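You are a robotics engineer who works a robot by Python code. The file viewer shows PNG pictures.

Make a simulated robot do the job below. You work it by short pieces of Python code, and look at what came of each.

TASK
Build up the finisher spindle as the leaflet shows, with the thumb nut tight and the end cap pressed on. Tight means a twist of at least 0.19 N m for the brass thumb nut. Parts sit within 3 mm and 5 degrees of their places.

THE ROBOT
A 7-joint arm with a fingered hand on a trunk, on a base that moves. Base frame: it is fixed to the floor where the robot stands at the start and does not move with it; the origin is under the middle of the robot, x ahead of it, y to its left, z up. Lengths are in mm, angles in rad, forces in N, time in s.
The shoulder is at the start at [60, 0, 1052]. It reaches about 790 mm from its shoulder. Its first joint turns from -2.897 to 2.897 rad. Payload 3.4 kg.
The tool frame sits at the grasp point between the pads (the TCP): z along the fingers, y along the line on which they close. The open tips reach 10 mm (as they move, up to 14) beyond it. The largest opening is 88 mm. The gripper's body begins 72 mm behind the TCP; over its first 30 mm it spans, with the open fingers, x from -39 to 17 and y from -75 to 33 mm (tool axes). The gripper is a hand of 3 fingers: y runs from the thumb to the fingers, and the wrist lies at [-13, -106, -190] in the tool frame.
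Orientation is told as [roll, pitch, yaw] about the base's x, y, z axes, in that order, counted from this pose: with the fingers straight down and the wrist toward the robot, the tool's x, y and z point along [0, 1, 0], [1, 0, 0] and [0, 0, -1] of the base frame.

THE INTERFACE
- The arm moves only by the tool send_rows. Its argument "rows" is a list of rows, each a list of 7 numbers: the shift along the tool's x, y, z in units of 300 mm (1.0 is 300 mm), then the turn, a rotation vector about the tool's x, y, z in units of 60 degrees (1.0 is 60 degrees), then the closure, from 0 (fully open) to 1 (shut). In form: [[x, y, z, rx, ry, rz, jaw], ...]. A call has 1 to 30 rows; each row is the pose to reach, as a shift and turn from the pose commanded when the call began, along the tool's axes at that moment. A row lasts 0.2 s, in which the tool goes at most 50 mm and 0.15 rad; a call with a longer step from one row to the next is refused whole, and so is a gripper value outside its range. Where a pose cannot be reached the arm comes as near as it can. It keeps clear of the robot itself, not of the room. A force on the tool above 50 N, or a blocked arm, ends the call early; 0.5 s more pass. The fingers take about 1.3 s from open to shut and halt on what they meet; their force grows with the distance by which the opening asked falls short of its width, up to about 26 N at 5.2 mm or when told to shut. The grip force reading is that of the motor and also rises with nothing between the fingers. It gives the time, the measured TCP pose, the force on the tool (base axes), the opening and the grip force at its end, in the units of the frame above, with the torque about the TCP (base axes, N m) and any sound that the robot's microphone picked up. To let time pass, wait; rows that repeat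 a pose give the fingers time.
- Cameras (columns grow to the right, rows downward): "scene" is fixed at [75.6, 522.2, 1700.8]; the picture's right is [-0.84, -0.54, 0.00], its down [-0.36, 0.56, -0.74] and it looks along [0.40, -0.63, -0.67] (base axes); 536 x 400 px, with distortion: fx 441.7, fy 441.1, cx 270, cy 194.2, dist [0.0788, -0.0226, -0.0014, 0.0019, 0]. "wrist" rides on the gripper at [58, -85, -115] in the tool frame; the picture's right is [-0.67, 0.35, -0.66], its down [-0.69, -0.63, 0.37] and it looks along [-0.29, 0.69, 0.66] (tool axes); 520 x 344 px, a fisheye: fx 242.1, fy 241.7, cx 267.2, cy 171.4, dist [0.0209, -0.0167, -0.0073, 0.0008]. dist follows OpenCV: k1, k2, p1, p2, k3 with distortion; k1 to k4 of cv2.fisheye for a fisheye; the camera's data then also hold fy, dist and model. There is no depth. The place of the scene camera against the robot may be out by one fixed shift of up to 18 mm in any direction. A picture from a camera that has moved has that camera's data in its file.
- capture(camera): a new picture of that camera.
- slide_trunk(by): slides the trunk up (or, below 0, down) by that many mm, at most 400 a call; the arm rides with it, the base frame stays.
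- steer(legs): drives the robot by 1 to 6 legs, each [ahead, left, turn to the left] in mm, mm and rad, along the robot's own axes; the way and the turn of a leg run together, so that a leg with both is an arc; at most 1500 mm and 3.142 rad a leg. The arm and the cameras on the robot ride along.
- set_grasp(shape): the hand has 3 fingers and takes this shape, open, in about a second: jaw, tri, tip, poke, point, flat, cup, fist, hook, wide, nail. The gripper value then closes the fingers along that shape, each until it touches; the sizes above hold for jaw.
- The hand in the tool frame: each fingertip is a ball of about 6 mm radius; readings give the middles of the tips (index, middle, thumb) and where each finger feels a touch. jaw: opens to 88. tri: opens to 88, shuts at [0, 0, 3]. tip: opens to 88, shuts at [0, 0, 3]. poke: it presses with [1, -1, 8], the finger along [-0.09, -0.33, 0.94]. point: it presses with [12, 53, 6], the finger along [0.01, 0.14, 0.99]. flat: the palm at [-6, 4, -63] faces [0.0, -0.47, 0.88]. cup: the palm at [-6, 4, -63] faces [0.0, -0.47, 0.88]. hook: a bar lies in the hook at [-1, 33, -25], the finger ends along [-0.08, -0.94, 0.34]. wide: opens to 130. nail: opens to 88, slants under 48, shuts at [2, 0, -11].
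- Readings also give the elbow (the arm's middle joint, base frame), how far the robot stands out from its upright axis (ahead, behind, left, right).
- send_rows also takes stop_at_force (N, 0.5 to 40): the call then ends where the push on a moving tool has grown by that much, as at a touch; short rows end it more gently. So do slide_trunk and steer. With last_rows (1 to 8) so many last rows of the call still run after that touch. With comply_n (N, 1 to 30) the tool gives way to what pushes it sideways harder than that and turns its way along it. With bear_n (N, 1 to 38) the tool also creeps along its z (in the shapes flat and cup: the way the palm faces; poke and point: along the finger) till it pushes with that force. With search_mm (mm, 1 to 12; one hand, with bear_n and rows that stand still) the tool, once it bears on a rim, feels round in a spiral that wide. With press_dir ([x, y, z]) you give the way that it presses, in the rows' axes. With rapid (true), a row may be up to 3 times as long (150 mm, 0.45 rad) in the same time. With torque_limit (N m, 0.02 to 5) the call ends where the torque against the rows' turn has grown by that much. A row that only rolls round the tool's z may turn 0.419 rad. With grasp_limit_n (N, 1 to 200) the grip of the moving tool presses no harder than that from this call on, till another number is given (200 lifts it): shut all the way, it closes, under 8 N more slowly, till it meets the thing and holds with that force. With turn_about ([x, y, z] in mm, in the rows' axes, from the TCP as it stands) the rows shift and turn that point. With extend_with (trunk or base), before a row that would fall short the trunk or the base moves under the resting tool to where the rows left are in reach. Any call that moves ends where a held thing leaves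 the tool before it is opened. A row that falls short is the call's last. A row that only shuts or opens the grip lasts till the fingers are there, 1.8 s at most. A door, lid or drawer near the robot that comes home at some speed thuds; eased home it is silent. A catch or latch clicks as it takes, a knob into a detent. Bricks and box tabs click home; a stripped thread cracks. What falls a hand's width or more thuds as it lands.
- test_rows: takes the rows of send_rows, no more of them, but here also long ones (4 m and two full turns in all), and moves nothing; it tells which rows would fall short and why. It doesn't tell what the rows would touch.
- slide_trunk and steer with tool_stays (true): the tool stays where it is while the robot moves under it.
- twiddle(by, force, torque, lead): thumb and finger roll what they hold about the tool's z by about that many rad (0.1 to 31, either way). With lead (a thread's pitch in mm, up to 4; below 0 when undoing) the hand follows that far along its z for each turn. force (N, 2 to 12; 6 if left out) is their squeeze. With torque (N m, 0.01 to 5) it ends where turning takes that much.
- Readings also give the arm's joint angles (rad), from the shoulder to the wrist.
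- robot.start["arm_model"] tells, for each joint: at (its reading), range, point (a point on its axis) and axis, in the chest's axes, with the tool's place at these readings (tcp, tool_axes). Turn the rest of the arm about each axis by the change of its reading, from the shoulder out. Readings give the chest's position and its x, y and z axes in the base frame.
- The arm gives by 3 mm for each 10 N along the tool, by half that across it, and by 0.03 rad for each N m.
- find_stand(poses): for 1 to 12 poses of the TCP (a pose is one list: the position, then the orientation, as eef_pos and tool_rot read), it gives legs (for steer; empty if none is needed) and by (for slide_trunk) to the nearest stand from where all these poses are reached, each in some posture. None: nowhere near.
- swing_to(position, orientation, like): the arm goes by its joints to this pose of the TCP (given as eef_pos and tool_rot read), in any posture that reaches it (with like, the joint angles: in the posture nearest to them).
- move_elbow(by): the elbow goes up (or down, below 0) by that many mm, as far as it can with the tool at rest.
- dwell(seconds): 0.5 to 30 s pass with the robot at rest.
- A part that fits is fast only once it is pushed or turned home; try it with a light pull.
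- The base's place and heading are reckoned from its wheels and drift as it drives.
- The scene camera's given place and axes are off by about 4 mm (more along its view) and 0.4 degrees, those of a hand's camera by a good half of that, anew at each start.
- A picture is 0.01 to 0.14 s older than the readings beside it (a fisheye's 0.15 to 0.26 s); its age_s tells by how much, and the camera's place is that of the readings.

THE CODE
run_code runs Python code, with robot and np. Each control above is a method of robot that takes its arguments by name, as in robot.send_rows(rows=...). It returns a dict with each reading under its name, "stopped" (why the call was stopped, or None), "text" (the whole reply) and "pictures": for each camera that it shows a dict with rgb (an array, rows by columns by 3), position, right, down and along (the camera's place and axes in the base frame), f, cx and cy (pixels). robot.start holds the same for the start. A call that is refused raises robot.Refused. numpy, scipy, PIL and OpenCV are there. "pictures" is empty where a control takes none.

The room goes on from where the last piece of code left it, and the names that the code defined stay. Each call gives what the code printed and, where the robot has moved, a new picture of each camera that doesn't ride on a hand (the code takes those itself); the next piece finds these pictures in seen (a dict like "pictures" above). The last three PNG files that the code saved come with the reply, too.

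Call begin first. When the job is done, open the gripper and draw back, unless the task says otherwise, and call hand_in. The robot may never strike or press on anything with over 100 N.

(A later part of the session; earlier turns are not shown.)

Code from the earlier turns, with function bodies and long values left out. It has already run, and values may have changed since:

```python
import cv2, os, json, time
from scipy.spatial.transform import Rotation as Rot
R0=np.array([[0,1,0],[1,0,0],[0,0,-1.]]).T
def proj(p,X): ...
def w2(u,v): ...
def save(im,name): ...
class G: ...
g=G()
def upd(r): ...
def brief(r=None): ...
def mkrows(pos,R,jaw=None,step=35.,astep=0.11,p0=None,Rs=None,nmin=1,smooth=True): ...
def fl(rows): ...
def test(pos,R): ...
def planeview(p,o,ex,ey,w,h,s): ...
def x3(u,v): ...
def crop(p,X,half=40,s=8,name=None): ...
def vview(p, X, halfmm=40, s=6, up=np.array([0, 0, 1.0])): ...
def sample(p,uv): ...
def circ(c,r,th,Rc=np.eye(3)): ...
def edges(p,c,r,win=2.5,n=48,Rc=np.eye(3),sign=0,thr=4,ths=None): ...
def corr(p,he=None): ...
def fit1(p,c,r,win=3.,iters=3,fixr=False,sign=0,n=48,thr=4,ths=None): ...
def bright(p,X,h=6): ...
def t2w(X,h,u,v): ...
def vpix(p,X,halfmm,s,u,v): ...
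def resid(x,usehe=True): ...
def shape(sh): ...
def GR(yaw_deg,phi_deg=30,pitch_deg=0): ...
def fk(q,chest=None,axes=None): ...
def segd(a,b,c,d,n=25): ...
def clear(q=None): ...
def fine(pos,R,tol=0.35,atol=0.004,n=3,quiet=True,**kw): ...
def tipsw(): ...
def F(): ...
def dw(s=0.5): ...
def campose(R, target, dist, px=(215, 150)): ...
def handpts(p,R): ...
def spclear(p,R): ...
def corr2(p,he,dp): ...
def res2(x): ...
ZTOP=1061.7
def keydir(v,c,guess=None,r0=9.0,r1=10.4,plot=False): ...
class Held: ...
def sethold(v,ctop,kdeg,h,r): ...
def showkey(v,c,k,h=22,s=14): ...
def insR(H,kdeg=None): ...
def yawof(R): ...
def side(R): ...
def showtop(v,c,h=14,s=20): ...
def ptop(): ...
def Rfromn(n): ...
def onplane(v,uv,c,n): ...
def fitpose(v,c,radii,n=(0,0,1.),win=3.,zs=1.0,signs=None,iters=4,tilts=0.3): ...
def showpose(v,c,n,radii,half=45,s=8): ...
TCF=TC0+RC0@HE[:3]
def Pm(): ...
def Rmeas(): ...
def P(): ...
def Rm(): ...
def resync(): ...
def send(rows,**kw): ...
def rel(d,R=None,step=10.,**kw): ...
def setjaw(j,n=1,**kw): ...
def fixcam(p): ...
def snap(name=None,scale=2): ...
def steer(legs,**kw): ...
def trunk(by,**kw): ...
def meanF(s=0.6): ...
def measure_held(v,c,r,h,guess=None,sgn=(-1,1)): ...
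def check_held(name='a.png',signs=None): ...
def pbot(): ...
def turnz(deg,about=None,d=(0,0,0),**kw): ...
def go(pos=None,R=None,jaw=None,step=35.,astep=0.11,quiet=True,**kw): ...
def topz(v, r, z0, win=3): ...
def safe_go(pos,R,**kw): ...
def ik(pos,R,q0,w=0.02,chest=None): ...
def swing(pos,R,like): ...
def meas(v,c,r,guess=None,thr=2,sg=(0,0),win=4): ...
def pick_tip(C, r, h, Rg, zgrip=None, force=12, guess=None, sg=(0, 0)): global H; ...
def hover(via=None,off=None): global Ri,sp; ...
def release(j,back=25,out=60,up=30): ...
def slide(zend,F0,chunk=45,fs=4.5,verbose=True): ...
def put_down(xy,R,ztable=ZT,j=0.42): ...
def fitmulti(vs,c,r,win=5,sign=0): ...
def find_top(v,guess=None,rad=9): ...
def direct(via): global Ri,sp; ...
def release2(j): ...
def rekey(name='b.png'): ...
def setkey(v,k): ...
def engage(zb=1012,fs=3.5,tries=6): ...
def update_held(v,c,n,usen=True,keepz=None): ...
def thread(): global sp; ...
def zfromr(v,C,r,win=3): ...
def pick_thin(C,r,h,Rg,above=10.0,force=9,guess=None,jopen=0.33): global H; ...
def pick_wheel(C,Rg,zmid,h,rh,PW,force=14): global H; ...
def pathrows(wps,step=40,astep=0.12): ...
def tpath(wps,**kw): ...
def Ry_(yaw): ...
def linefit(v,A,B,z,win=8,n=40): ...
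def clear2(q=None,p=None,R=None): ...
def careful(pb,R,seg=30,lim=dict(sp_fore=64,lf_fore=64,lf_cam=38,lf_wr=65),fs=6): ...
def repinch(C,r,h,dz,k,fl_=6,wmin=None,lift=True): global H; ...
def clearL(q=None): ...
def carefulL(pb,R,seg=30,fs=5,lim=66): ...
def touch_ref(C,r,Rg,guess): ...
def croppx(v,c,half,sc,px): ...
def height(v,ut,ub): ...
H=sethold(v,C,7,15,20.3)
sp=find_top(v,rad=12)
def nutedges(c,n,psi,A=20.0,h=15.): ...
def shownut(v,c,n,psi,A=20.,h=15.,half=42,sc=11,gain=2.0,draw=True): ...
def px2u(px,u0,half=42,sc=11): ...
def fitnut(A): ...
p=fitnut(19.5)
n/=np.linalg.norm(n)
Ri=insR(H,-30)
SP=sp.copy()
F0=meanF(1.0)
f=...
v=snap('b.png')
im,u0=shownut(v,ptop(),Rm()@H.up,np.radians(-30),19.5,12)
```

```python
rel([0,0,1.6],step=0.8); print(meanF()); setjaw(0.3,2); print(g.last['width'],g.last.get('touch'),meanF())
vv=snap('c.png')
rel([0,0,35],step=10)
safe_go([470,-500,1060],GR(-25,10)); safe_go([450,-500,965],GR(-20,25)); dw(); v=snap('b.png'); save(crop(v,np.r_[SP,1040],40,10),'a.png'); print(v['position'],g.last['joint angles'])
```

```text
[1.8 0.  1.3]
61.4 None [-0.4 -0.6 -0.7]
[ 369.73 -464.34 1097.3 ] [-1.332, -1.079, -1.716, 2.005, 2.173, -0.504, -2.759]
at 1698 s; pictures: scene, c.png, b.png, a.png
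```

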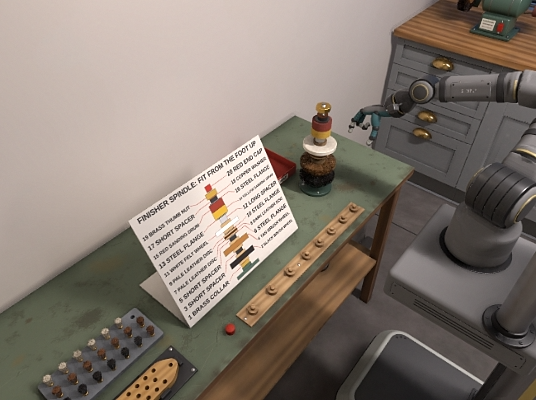

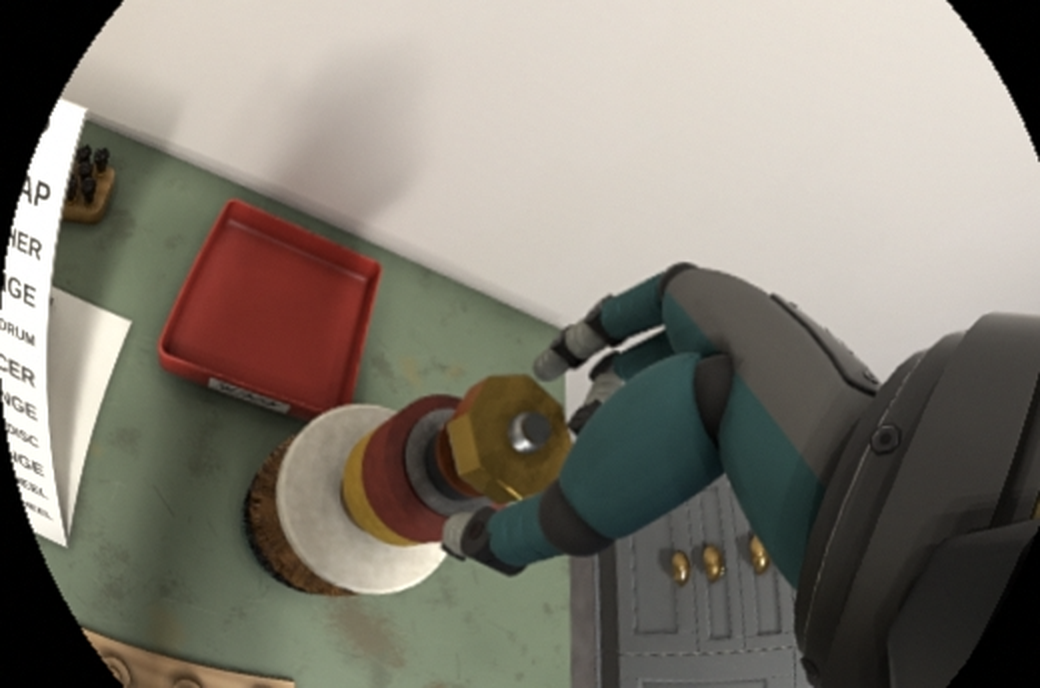

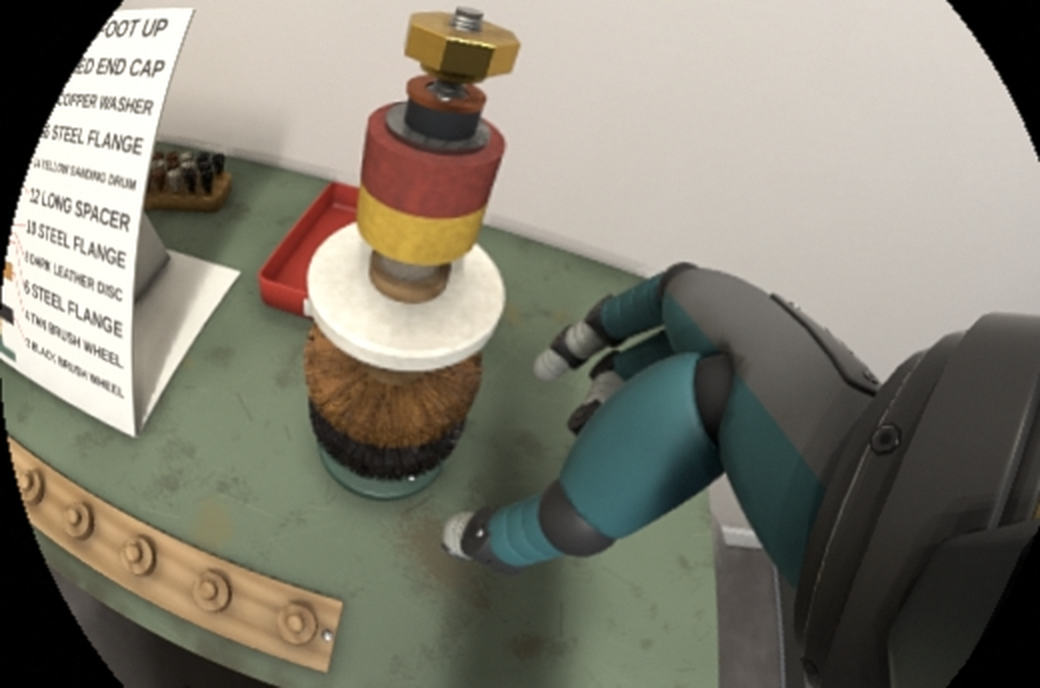

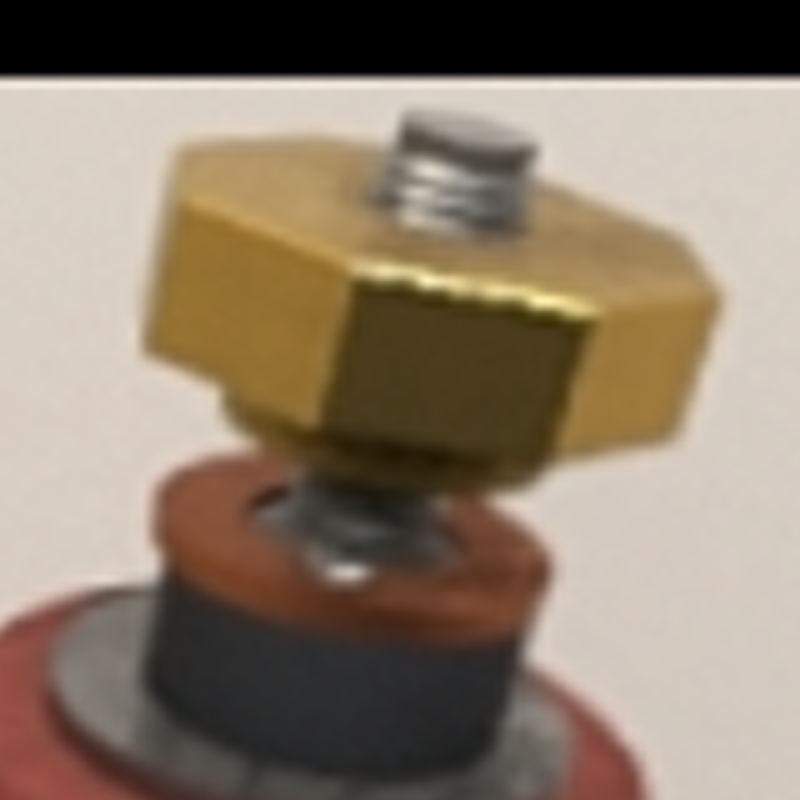

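```python
vside=v
safe_go([440,-480,1080],GR(-25,15)); pT=np.array([450,-320,1190.]); RT=GR(-15,5); safe_go(pT,RT); q0=np.array(g.last['joint angles']); print(q0)
q1,e=ik(pT,RT,[0,0,0,2.0,0.0,0.9,0.2]); print(q1,e)
lo=[]
for u in np.linspace(0,1,7):
    pts,Rr=fk(q0+(q1-q0)*u); lo.append(min(pts[-1][2],(pts[-1]+Rr@TCF)[2]))
print(np.round(lo)); assert min(lo)>1130
swing(pT,RT,q1)
Rn=GR(-30,0); safe_go(np.r_[SP,1100],Rn); safe_go(np.r_[SP,1072]-side(Rn)*12,Rn); dw(); print(g.last['joint angles'])
v=snap('a.png'); sp=find_top(v,rad=5)
im,u0=shownut(v,np.r_[sp,1054.5],np.array([0,0,1.]),np.radians(-33),19.5,12); save(im,'b.png')
```

```text
[-1.28 -0.52 -0.94  1.86  2.4  -1.03 -2.43]
[ 0.02 -0.24 -0.    1.86 -0.05  0.87  0.22] 0.0023110828162837375
[1188. 1280. 1364. 1390. 1345. 1262. 1190.]
[0.031, -0.232, 0.005, 1.855, -0.04, 0.867, 0.213] None
[0.157, 0.272, -0.098, 1.663, -0.18, 0.583, 0.33]
spindle [ 547.63 -447.79 1061.7 ] 0.77 score 1.64
at 1709 s; pictures: scene, a.png, b.png
```

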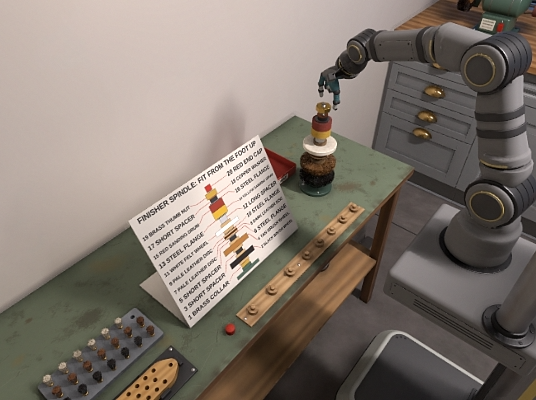

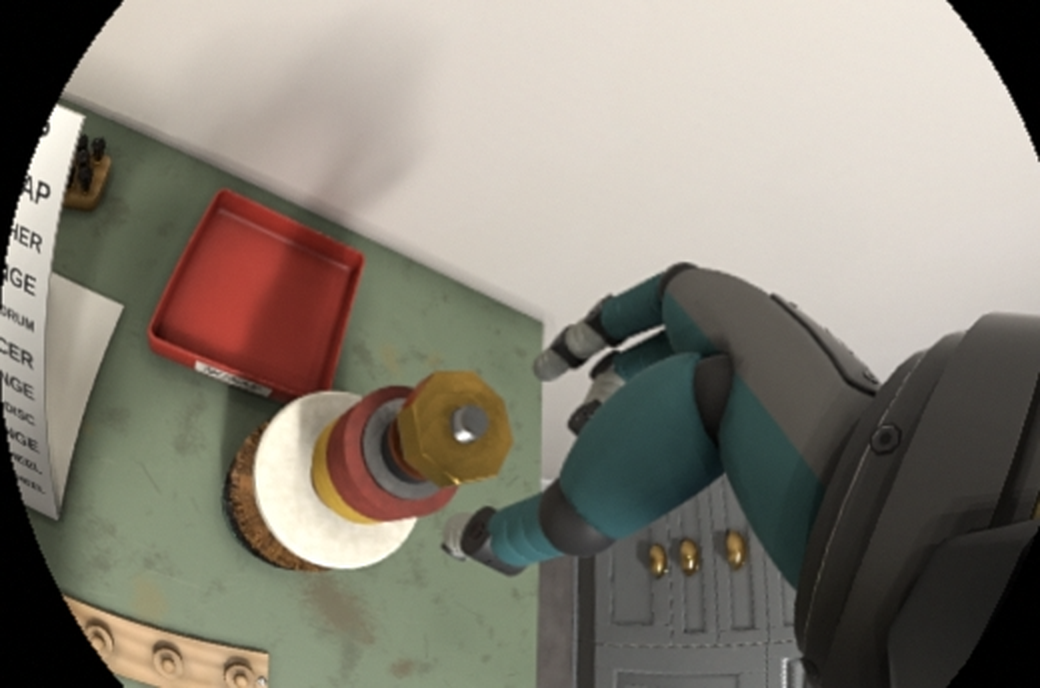

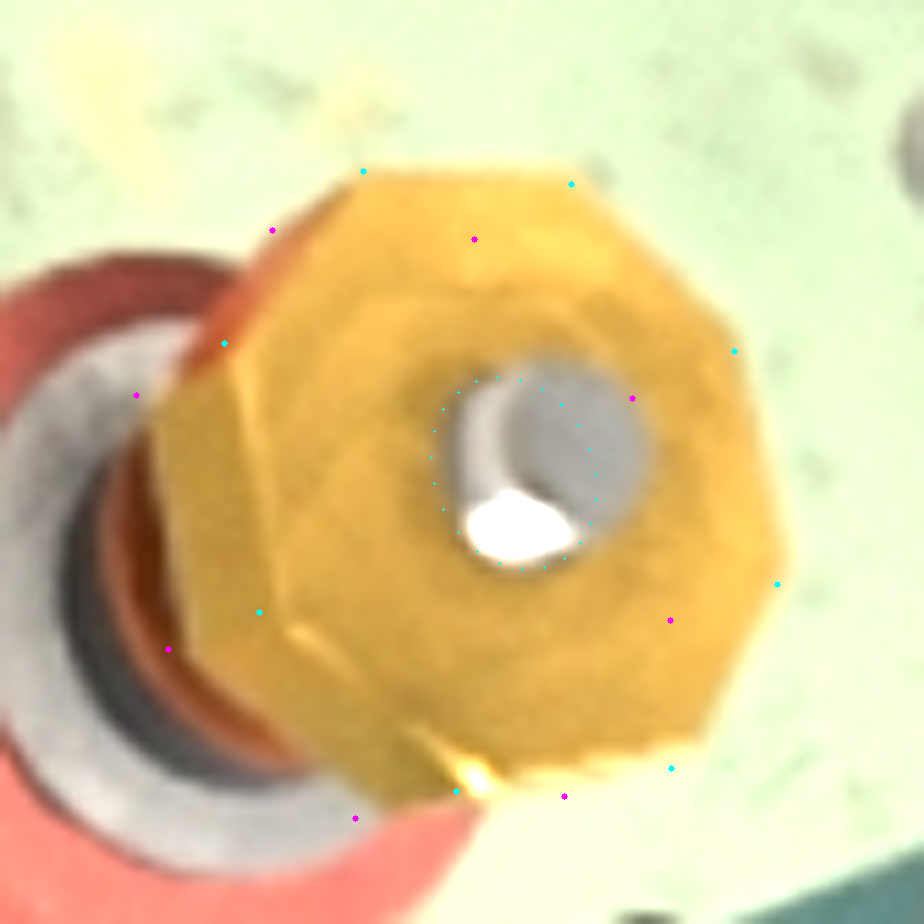

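```python
SP=(SP+sp)/2
go(np.r_[SP,1066],Rn,step=5,stop_at_force=3); r=go(np.r_[SP,1053.3],Rn,step=3,stop_at_force=3); assert not r['stopped']
setjaw(1.0,2,grasp_limit_n=6); f=meanF(); print(f,g.last['width'],g.last['fingertips'],g.last.get('touch'))
v0=snap()
r=upd(robot.twiddle(by=3.14,force=6,torque=0.25,lead=1.75)); resync(); print(r['text'])
v=snap('a.png'); im,u0=shownut(v,np.r_[SP,1055.3],np.array([0,0,1.]),np.radians(-30),19.5,12); save(im,'b.png')
```

```text
[ 1.8  0.5 -0.1] 34.0 [[-0.3, 22.7, 2.8], [-7.5, -1.8, -49.1], [-0.2, -24.2, 1.9]] [[0.0, 18.7, 3.6], None, [-0.4, -19.9, 1.6]]
time: 1728.5
eef_pos: [547.1, -447.9, 1052.4]
tool_rot: [0.001, 0.0, -0.522]
contact_force: [-0.2, 0.1, 1.1]
torque: [0.0, 0.0, 0.0]
width: 33.2
grasp_force: 0.1
shape: tip
fingertips: [[10.2, 24.6, 2.9], [-6.7, -2.8, -42.5], [-11.0, -25.1, 3.8]]
joint angles: [0.119, 0.305, -0.108, 1.684, -0.218, 0.536, 0.394]
elbow: [167.9, -318.3, 1336.6]
trunk travel left (down, up): [-572.0, 18.0]
robot x, y, heading: [-7.0, -291.8, -0.065]
stands out: [607.0, 269.0, 274.0, 278.0]
chest position: [-3.2, -290.9, 1098.3]
chest axes: [[0.9977, -0.068, 0.0002], [0.068, 0.9977, -0.0004], [-0.0002, 0.0004, 1.0]]
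fingers rolled: 3.159
strokes: 7
at 1729 s; pictures: scene, a.png, b.png
```

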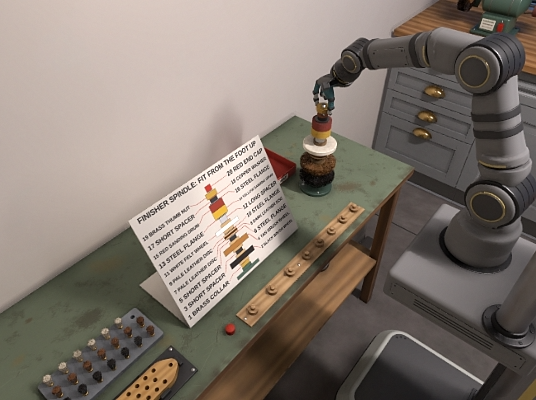

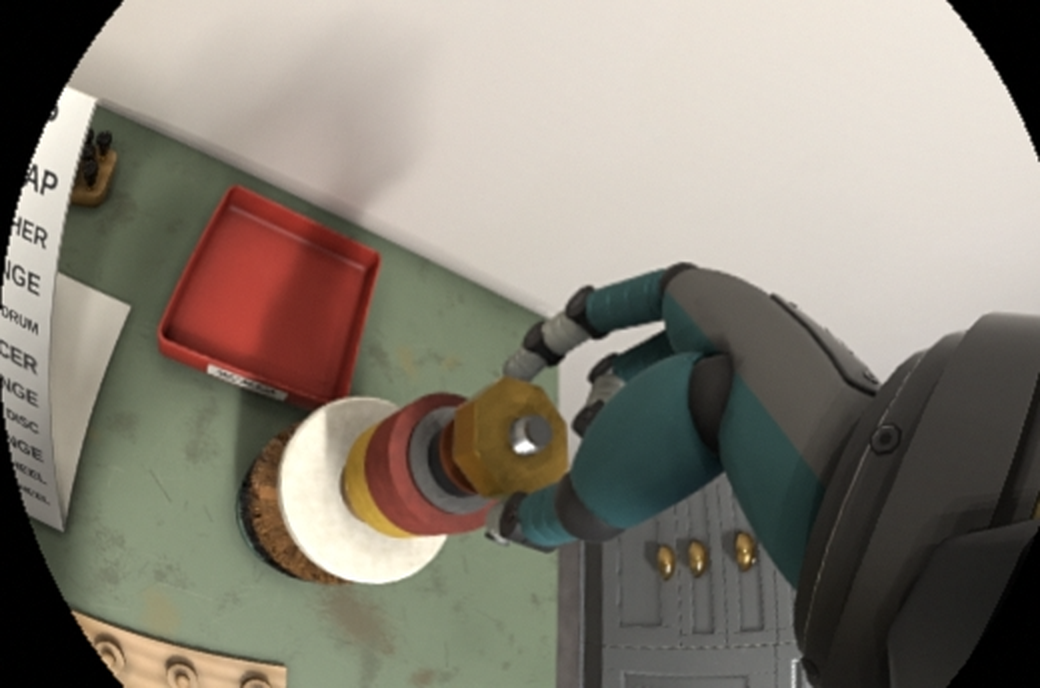

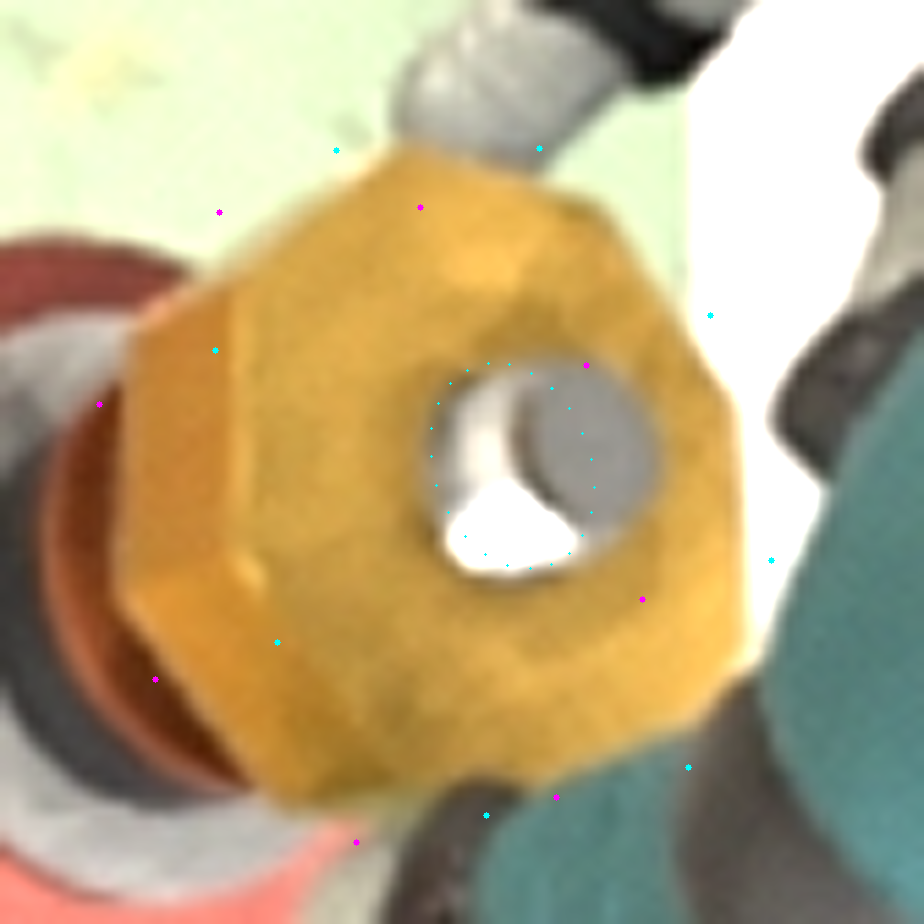

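```python
def tw(**k):
    r=upd(robot.twiddle(**k)); resync()
    L=r['text'].split('\n'); i=[j for j,l in enumerate(L) if l.startswith('chest axes')][0]
    print(r['time'],r['eef_pos'],r['tool_rot'],'F',r['contact_force'],'T',r['torque'],'w',r['width'],L[i+1:],r['stopped']); return r
r=tw(by=12.5,force=6,torque=0.25,lead=1.75)
v=snap('a.png'); im,u0=shownut(v,np.r_[SP,1051.8],np.array([0,0,1.]),np.radians(-30),19.5,12); save(im,'b.png')
```

```text
1774.5 [547.9, -448.0, 1048.8] [0.001, 0.0, -0.522] F [-0.6, -0.5, -0.2] T [0.01, 0.01, 0.0] w 59.5 ['fingers rolled: 12.497', 'strokes: 22'] None
at 1775 s; pictures: scene, a.png, b.png
```

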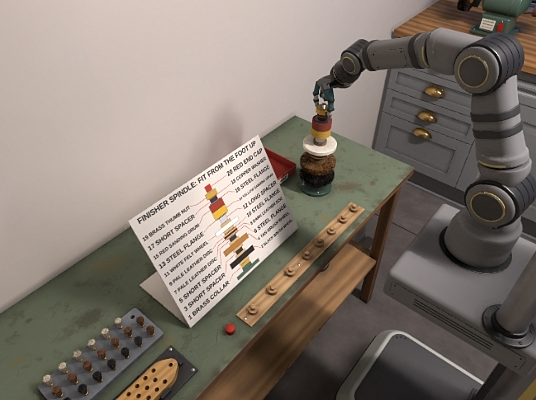

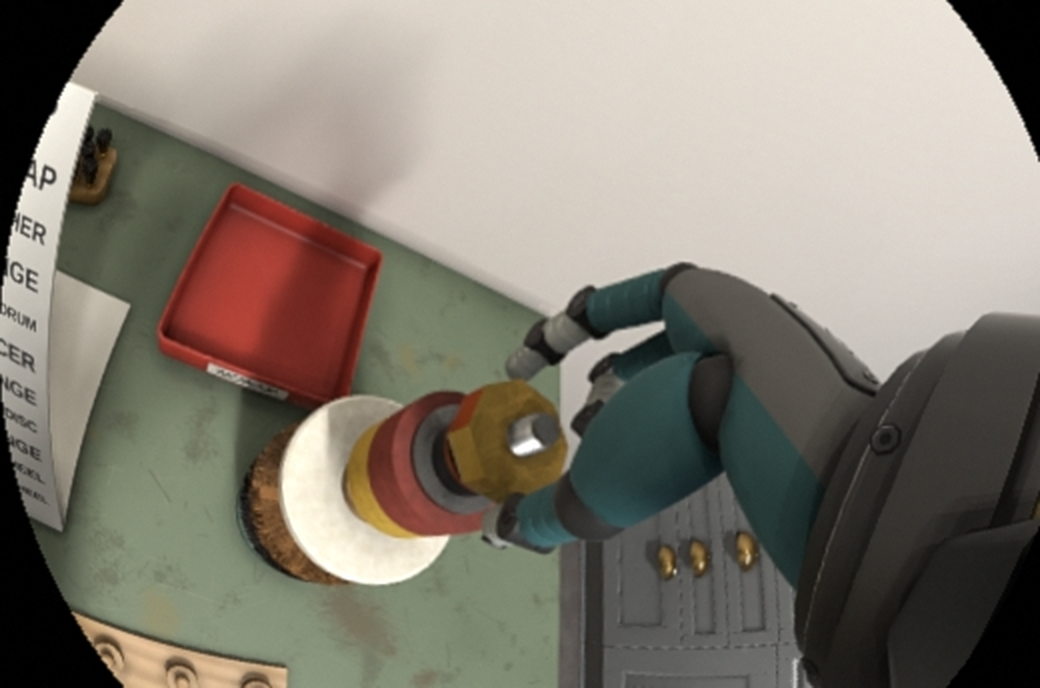

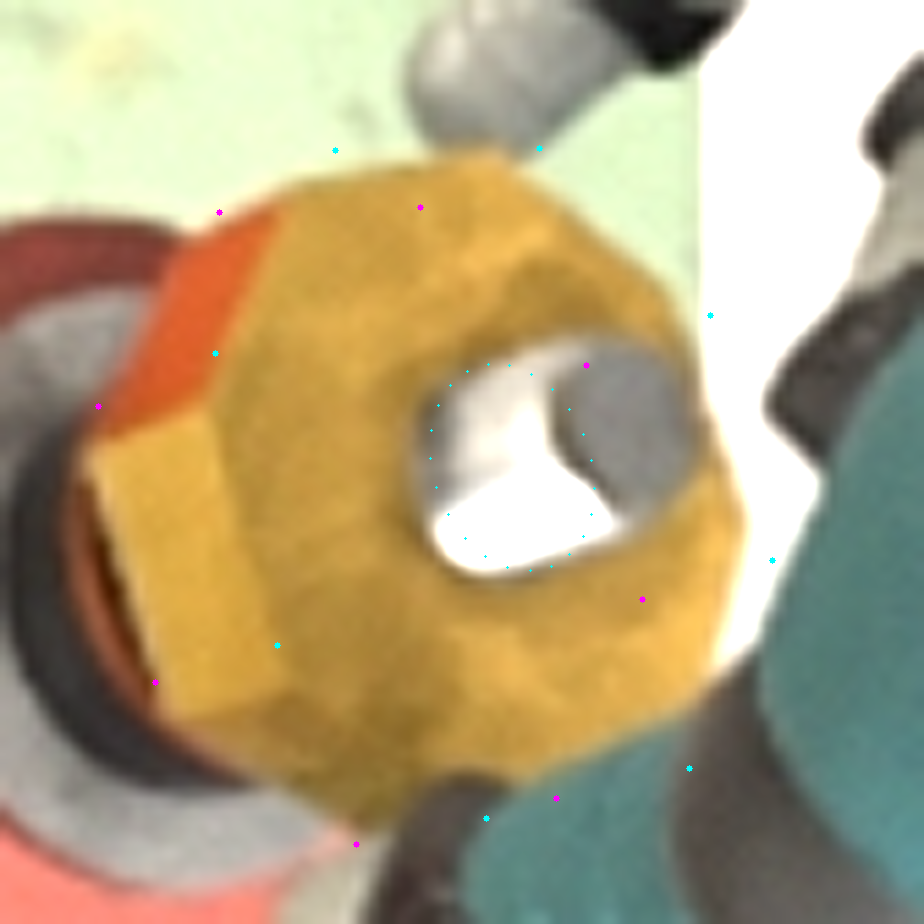

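```python
def relopen(d):
    # keep the present closure (twiddle leaves it about 4 mm open)
    return rel(d)
setjaw(0.3,1); rel([0,0,-1.2])
r=tw(by=12.5,force=6,torque=0.25,lead=1.75)
v=snap('a.png'); im,u0=shownut(v,np.r_[SP,1047],np.array([0,0,1.]),np.radians(-30),19.5,12); save(im,'b.png')
```

```text
1811.7 [548.5, -447.9, 1046.4] [0.014, 0.0, -1.051] F [-0.1, 0.3, -0.1] T [0.02, 0.05, 0.01] w 45.0 ['fingers rolled: 4.904', 'strokes: 10', 'stopped: the twist at the wrist rose to the torque asked for'] the twist at the wrist rose to the torque asked for
at 1812 s; pictures: scene, a.png, b.png
```

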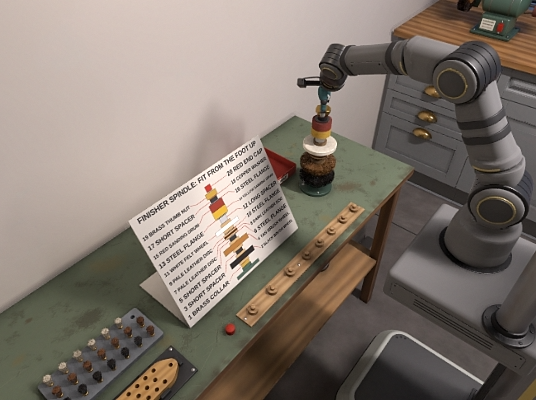

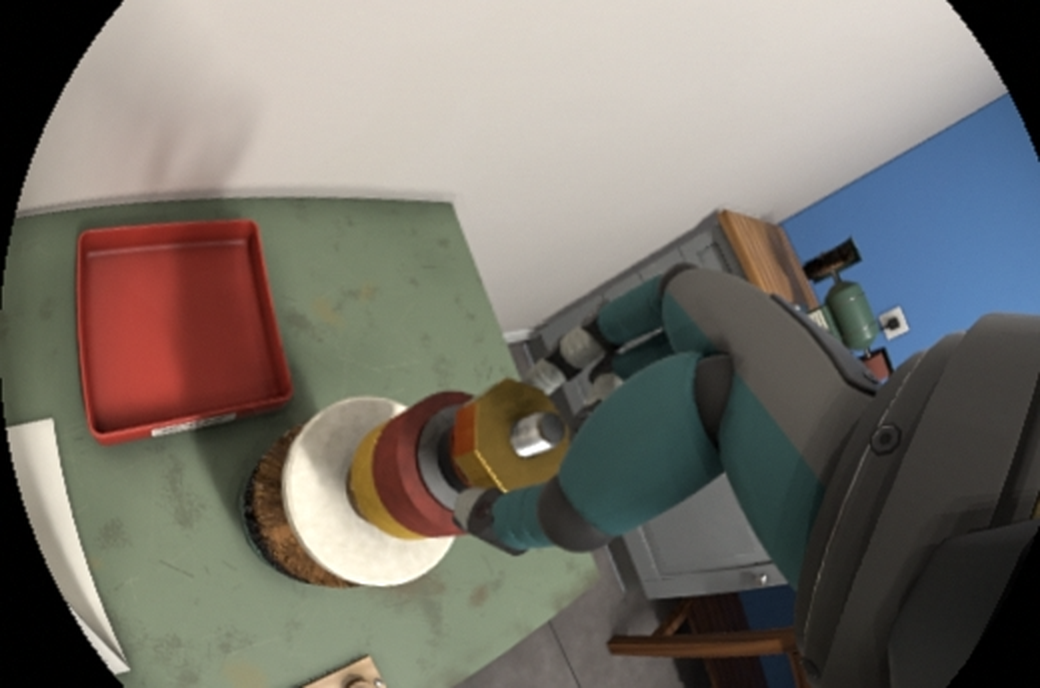

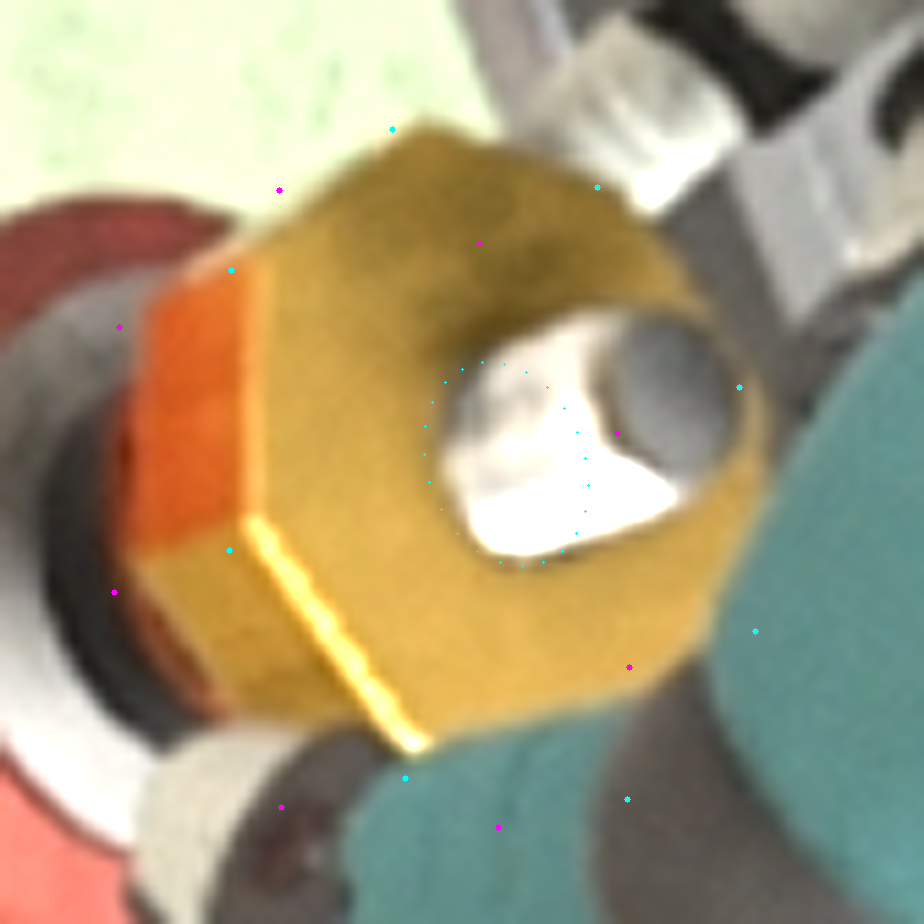

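```python
setjaw(0.3,1); rel([0,0,40],step=10)
safe_go([480,-500,1075],GR(-30,10)); safe_go([455,-500,950],GR(-20,35)); dw(); v=snap('b.png'); save(crop(v,np.r_[SP,1036],36,11),'a.png'); print(v['position'],g.last['joint angles'],clear2())
```

```text
[ 366.68 -486.33 1081.77] [0.745, 0.49, -0.016, 1.943, 1.316, 0.791, -1.299] ({'sp_fore': 267, 'sp_wr': 169, 'sp_cam': 184, 'lf_fore': 440, 'lf_wr': 337, 'lf_cam': 335}, array([ 162., -407., 1312.]), array([ 315., -576., 1099.]))
at 1818 s; pictures: scene, b.png, a.png
```

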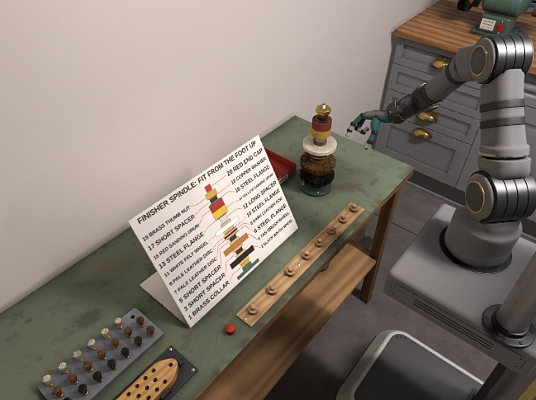

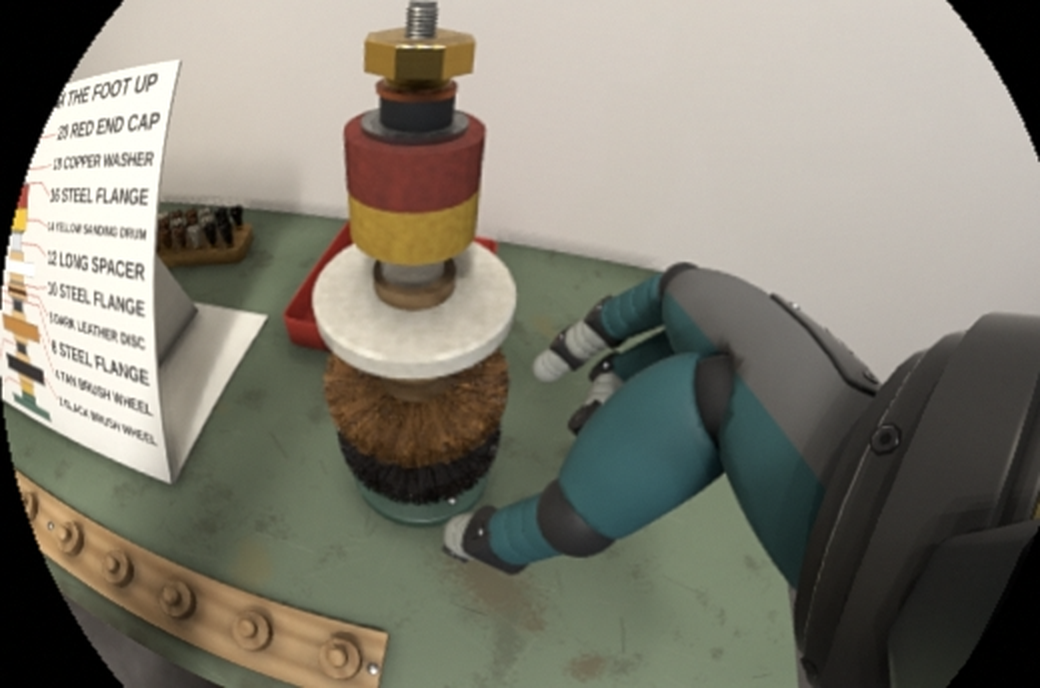

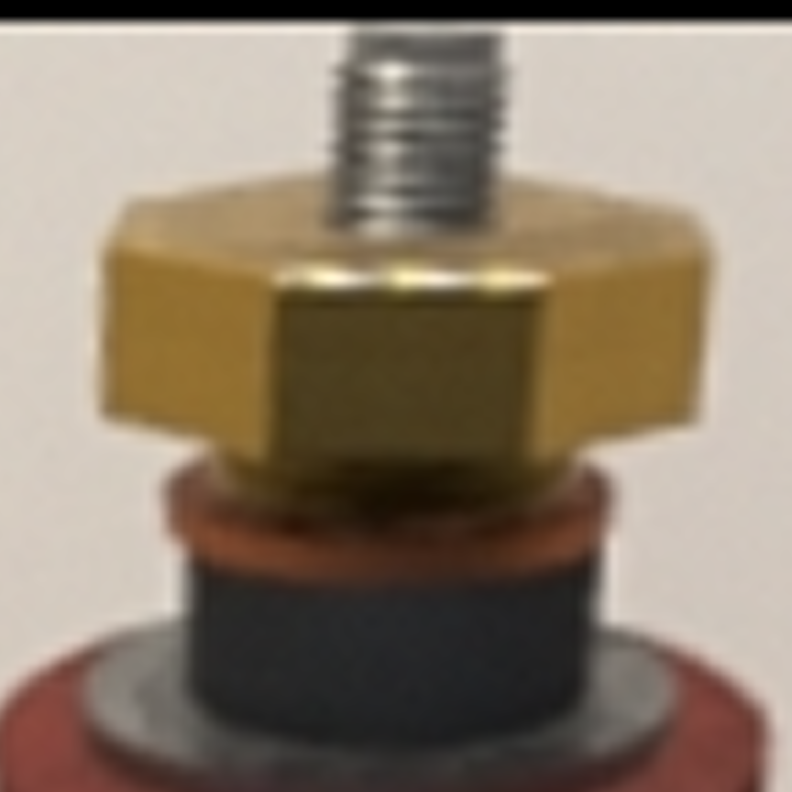

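```python
vs=v; camR=vs['R'].T@np.array([vs['right'],vs['down'],vs['along']]).T; camP=vs['R'].T@(vs['position']-vs['tcp'])
def fakecam(p,R):
    w=dict(vs); w['position']=p+R@camP; M=R@camR; w['right'],w['down'],w['along']=M[:,0],M[:,1],M[:,2]; return w
HP=np.array([[0,44,3],[0,62,-40],[0,-44,3],[-24,40,-40],[20,62,-40],[20,-57,-40],[-39,33,-85],[17,33,-85],[17,-75,-85],[-39,-75,-85],[58,-85,-115],[-13,-106,-190]])
def findview(X,dist,elev,nb=3):
    out=[]
    for az in range(130,260,10):
        cam=X+dist*np.array([np.cos(np.radians(az))*np.cos(np.radians(elev)),np.sin(np.radians(az))*np.cos(np.radians(elev)),np.sin(np.radians(elev))])
        for yw in range(-70,71,10):
            for ph in (0,15,30):
                for pt in (0,15,30):
                    R=Rot.from_euler('z',yw,degrees=True).as_matrix()@R0@Rot.from_euler('x',pt*SG,degrees=True).as_matrix()@Rot.from_euler('y',ph,degrees=True).as_matrix(); p=cam-R@camP
                    u=proj(fakecam(p,R),X)
                    if not(30<u[1]<120 and 120<u[0]<420): continue
                    W=p+HP@R.T; rr=np.where(W[:,2]<945,54,np.where(W[:,2]<1075,29,0)); cl=(np.linalg.norm(W[:,:2]-SP,axis=1)-rr).min()
                    if cl<35 or W[:,1].max()>-300: continue
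                    if np.linalg.norm(W[-1]-np.array([53,-296,1100]))<270: continue
                    out.append((abs(yw+10)+ph*0.3+pt,az,yw,ph,pt,round(cl),u.round(),p.round(),R))
    out.sort(key=lambda t:t[0]); return out[:nb]
SG=1 if (GR(0,0,20)[:,2][0]>0) else -1; print(SG)
for d_ in (130,150,180):
    res=findview(np.r_[SP,1030],d_,2)
    for t in res: print(d_,t[:-1])
```

```text
-1
Traceback (most recent call last):
  File "code190", line 22, in <module>
    res=findview(np.r_[SP,1030],d_,2)
  File "code190", line 13, in findview
    u=proj(fakecam(p,R),X)
  File "code2", line 21, in proj
    c=(X-p['position'])@camR(p)
                        ~~~~^^^
TypeError: 'numpy.ndarray' object is not callable
at 1818 s; pictures: none, as the robot has not moved
```

```python
CAMR_=camR; CAMP_=camP
def camR(p): return np.array([p['right'],p['down'],p['along']]).T
print(proj(vs,np.r_[SP,1036]))
def fakecam(p,R):
    w=dict(vs); w['position']=p+R@CAMP_; M=R@CAMR_; w['right'],w['down'],w['along']=M[:,0],M[:,1],M[:,2]; return w
for d_ in (130,150,180):
    res=findview(np.r_[SP,1030],d_,2)
    for t in res: print(d_,t[:-1])
```

```text
[208.48  33.61]
130 (30.0, 180, -10, 0, 30, 39, array([224.,  57.]), array([ 538., -532.,  977.]))
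130 (34.5, 200, -10, 15, 30, 40, array([171.,  41.]), array([ 558., -546.,  966.]))
130 (40.0, 170, -20, 0, 30, 39, array([224.,  57.]), array([ 524., -529.,  977.]))
150 (30.0, 180, -10, 0, 30, 42, array([224.,  57.]), array([ 518., -532.,  977.]))
150 (34.5, 200, -10, 15, 30, 53, array([171.,  41.]), array([ 539., -552.,  967.]))
150 (39.0, 210, -10, 30, 30, 37, array([148.,  68.]), array([ 557., -543.,  964.]))
180 (30.0, 180, -10, 0, 30, 45, array([224.,  57.]), array([ 488., -532.,  979.]))
180 (34.5, 190, -10, 15, 30, 53, array([208.,  63.]), array([ 503., -532.,  968.]))
180 (34.5, 200, -10, 15, 30, 76, array([171.,  41.]), array([ 511., -563.,  968.]))
at 1818 s; pictures: none, as the robot has not moved
```

```python
t=findview(np.r_[SP,1030],150,2)[1]; pv,Rv=t[-2],t[-1]; print(t[:-1],test(pv,Rv))
careful([480,-560,965],Rv,fs=3); careful(pv,Rv,fs=3); dw(); v=snap('b.png'); print(v['position'])
def sideview(v,z0,z1,half=30,s=14):
    d=v['position'][:2]-SP; d/=np.linalg.norm(d); t_=np.array([-d[1],d[0]])
    zs=np.arange(z1,z0,-1/s); us=np.arange(-half,half,1/s); Z,U=np.meshgrid(zs,us,indexing='ij')
    X=np.c_[SP[0]+U.ravel()*t_[0],SP[1]+U.ravel()*t_[1],Z.ravel()]; uv=proj(v,X).reshape(*Z.shape,2).astype(np.float32)
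    im=np.ascontiguousarray(cv2.remap(v['rgb'],uv[...,0],uv[...,1],cv2.INTER_CUBIC))
    st=5 if s>=8 else 20
    for z in np.arange(np.ceil(z0/st)*st,z1,st):
        r_=int(round((z1-z)*s)); cv2.line(im,(0,r_),(14,r_),(0,120,255),1); cv2.putText(im,'%d'%z,(16,r_+4),0,0.45,(0,90,255),1)
    return im
save(sideview(v,1005,1070),'a.png')
```

```text
(34.5, 200, -10, 15, 30, 53, array([171.,  41.]), array([ 539., -552.,  967.])) every row is in reach
fingertips at the last pose, as now bent (base frame): [[573.0, -556.0, 981.0], [517.0, -564.0, 997.0], [509.0, -545.0, 946.0]]
[ 480. -560.  965.] {'sp_fore': 292, 'sp_wr': 189, 'sp_cam': 207, 'lf_fore': 454, 'lf_wr': 366, 'lf_cam': 349} [ 157. -431. 1300.]
[ 539. -552.  967.] {'sp_fore': 238, 'sp_wr': 146, 'sp_cam': 149, 'lf_fore': 414, 'lf_wr': 335, 'lf_cam': 308} [ 181. -432. 1286.]
[ 406.86 -498.78 1035.32]
at 1828 s; pictures: scene, b.png, a.png
```

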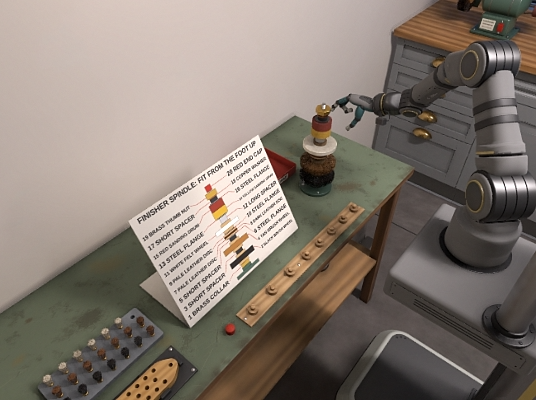

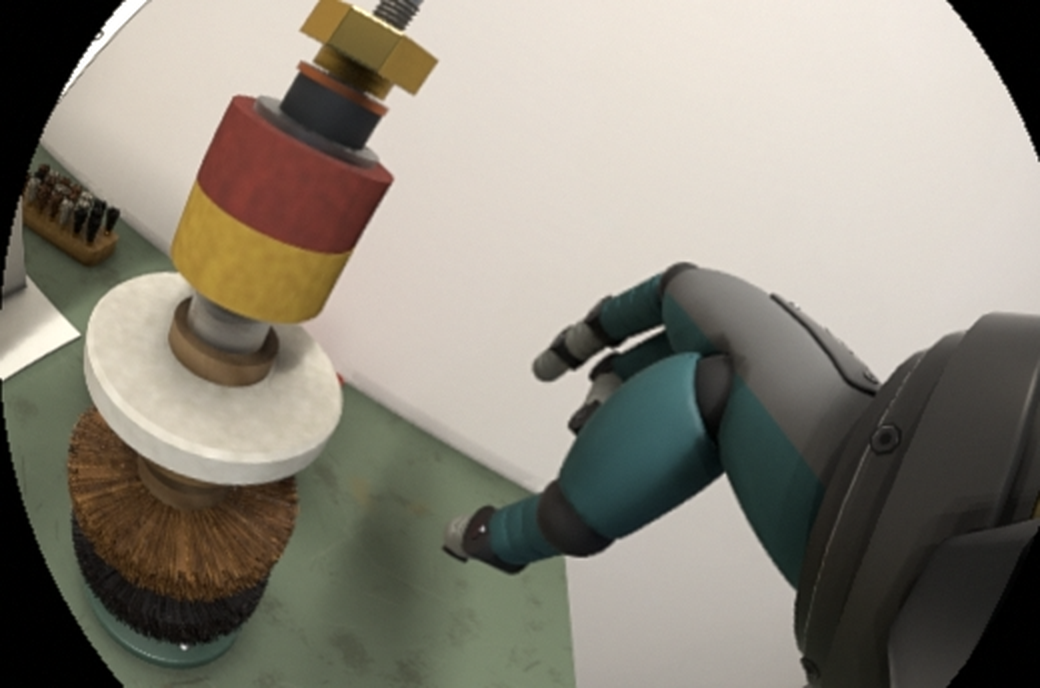

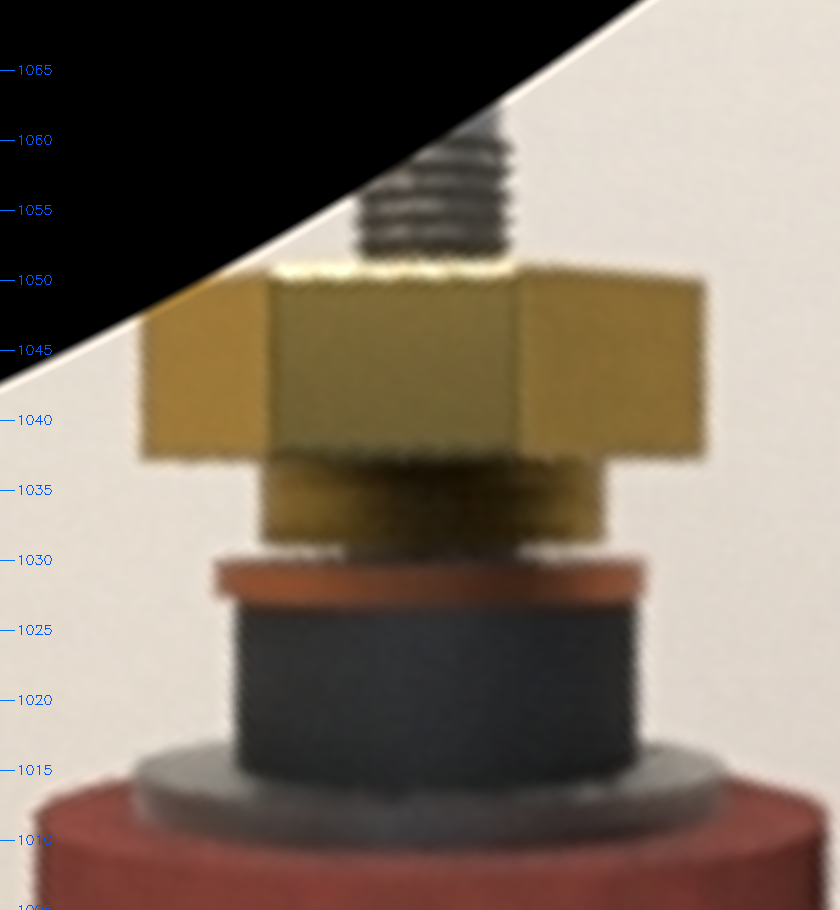

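```python
careful([480,-560,990],Rv,fs=3,seg=60); safe_go([480,-520,1090],GR(-31,5)); Rn=GR(-31,0); safe_go(np.r_[SP,1090],Rn)
r=go(np.r_[SP,1066],Rn,step=8,stop_at_force=3); r=go(np.r_[SP,1046.6],Rn,step=3,stop_at_force=3); assert not r['stopped']
def meanT(n=4):
    T=[];Fs=[]
    for i in range(n):
        r=upd(robot.dwell(seconds=0.5)); T.append(r['torque']); Fs.append(r['contact_force'])
    return np.mean(T,0),np.mean(Fs,0),np.std(T,0)[2]
def nutang(v,z=1049.3,guess=-31):
    best=[]
    for psi in np.arange(guess-22,guess+22.1,0.25):
        T,B,_,_=nutedges(np.r_[SP,z],np.array([0,0,1.]),np.radians(psi),19.5,12); best.append(psi)
    return best
print('open',meanT()); v=snap(); im0,_=shownut(v,np.r_[SP,1049.3],np.array([0,0,1.]),np.radians(-31),19.5,12); save(im0,'a.png')
setjaw(1.0,2,grasp_limit_n=20); print('gripped',meanT(),g.last['width'],g.last['grasp_force'],g.last.get('touch'))
```

```text
[ 480. -560.  990.] {'sp_fore': 295, 'sp_wr': 191, 'sp_cam': 208, 'lf_fore': 464, 'lf_wr': 374, 'lf_cam': 359} [ 149. -418. 1312.]
open (array([0.01, 0.01, 0.01]), array([ 0.4 ,  0.02, -0.17]), np.float64(0.005))
gripped (array([ 0.01,  0.  , -0.02]), array([1.35, 0.6 , 0.3 ]), np.float64(0.021213203435596427)) 30.4 19.9 [[1.7, 19.7, 3.4], None, [1.4, -20.0, 2.2]]
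at 1844 s; pictures: scene, a.png
```

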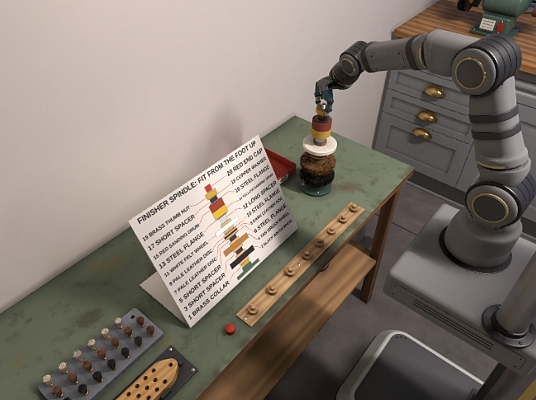

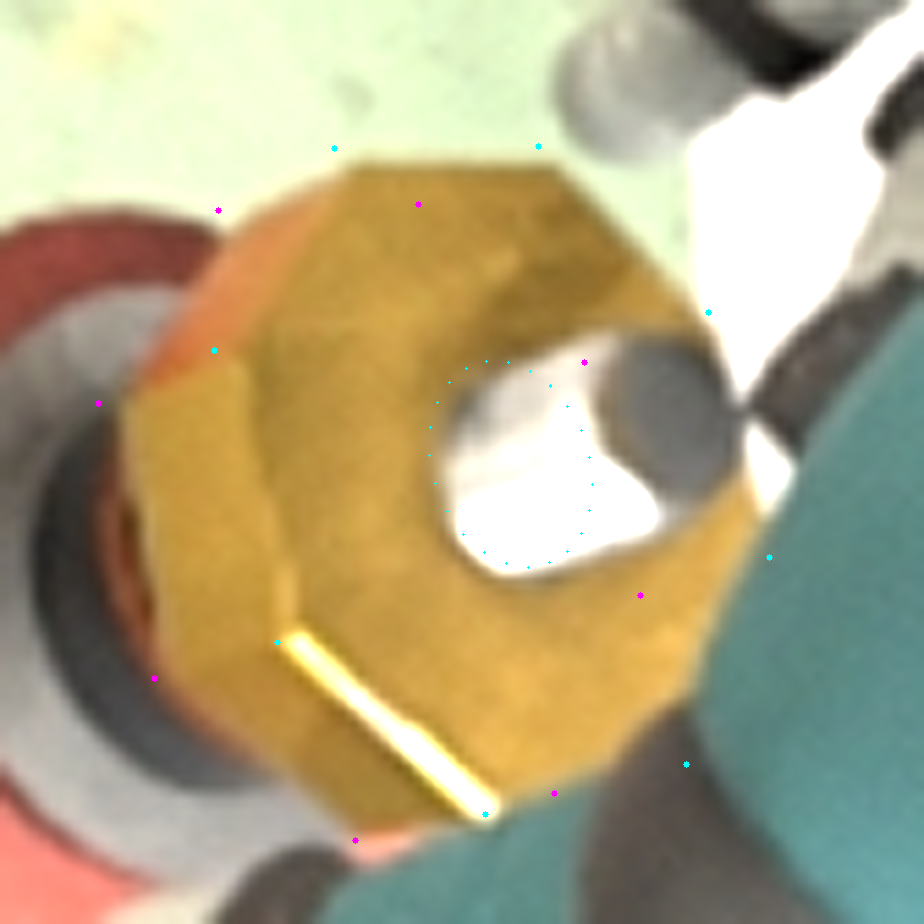

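```python
ims=[]
for i in range(14):
    turnz(-2.5,np.r_[SP,1046]); T,Fm,sd=meanT(3); print(round(yawof(Rm()),1),'Tz',round(T[2],3),'F',Fm.round(1),g.last.get('touch'))
    if abs(T[2])>0.255: break
v=snap('b.png'); im1,_=shownut(v,np.r_[SP,1049.3],np.array([0,0,1.]),np.radians(-31),19.5,12); save(im1,'a.png')
```

```text
-33.5 Tz 0.057 F [-1.   0.8  0.9] [[0.9, 18.9, 3.4], None, [-0.3, -19.8, 2.0]]
-36.0 Tz 0.15 F [2.  0.4 1. ] [[0.6, 19.4, 4.6], None, [0.6, -19.4, 2.5]]
-38.3 Tz 0.25 F [-0.9 -0.6 -0.2] [[2.6, 18.8, 4.0], None, [0.9, -19.8, 2.4]]
-40.6 Tz 0.413 F [ 0.5 -1.9  0.7] [[1.2, 18.5, 3.9], None, [-0.5, -20.4, 2.1]]
at 1854 s; pictures: scene, b.png, a.png
```

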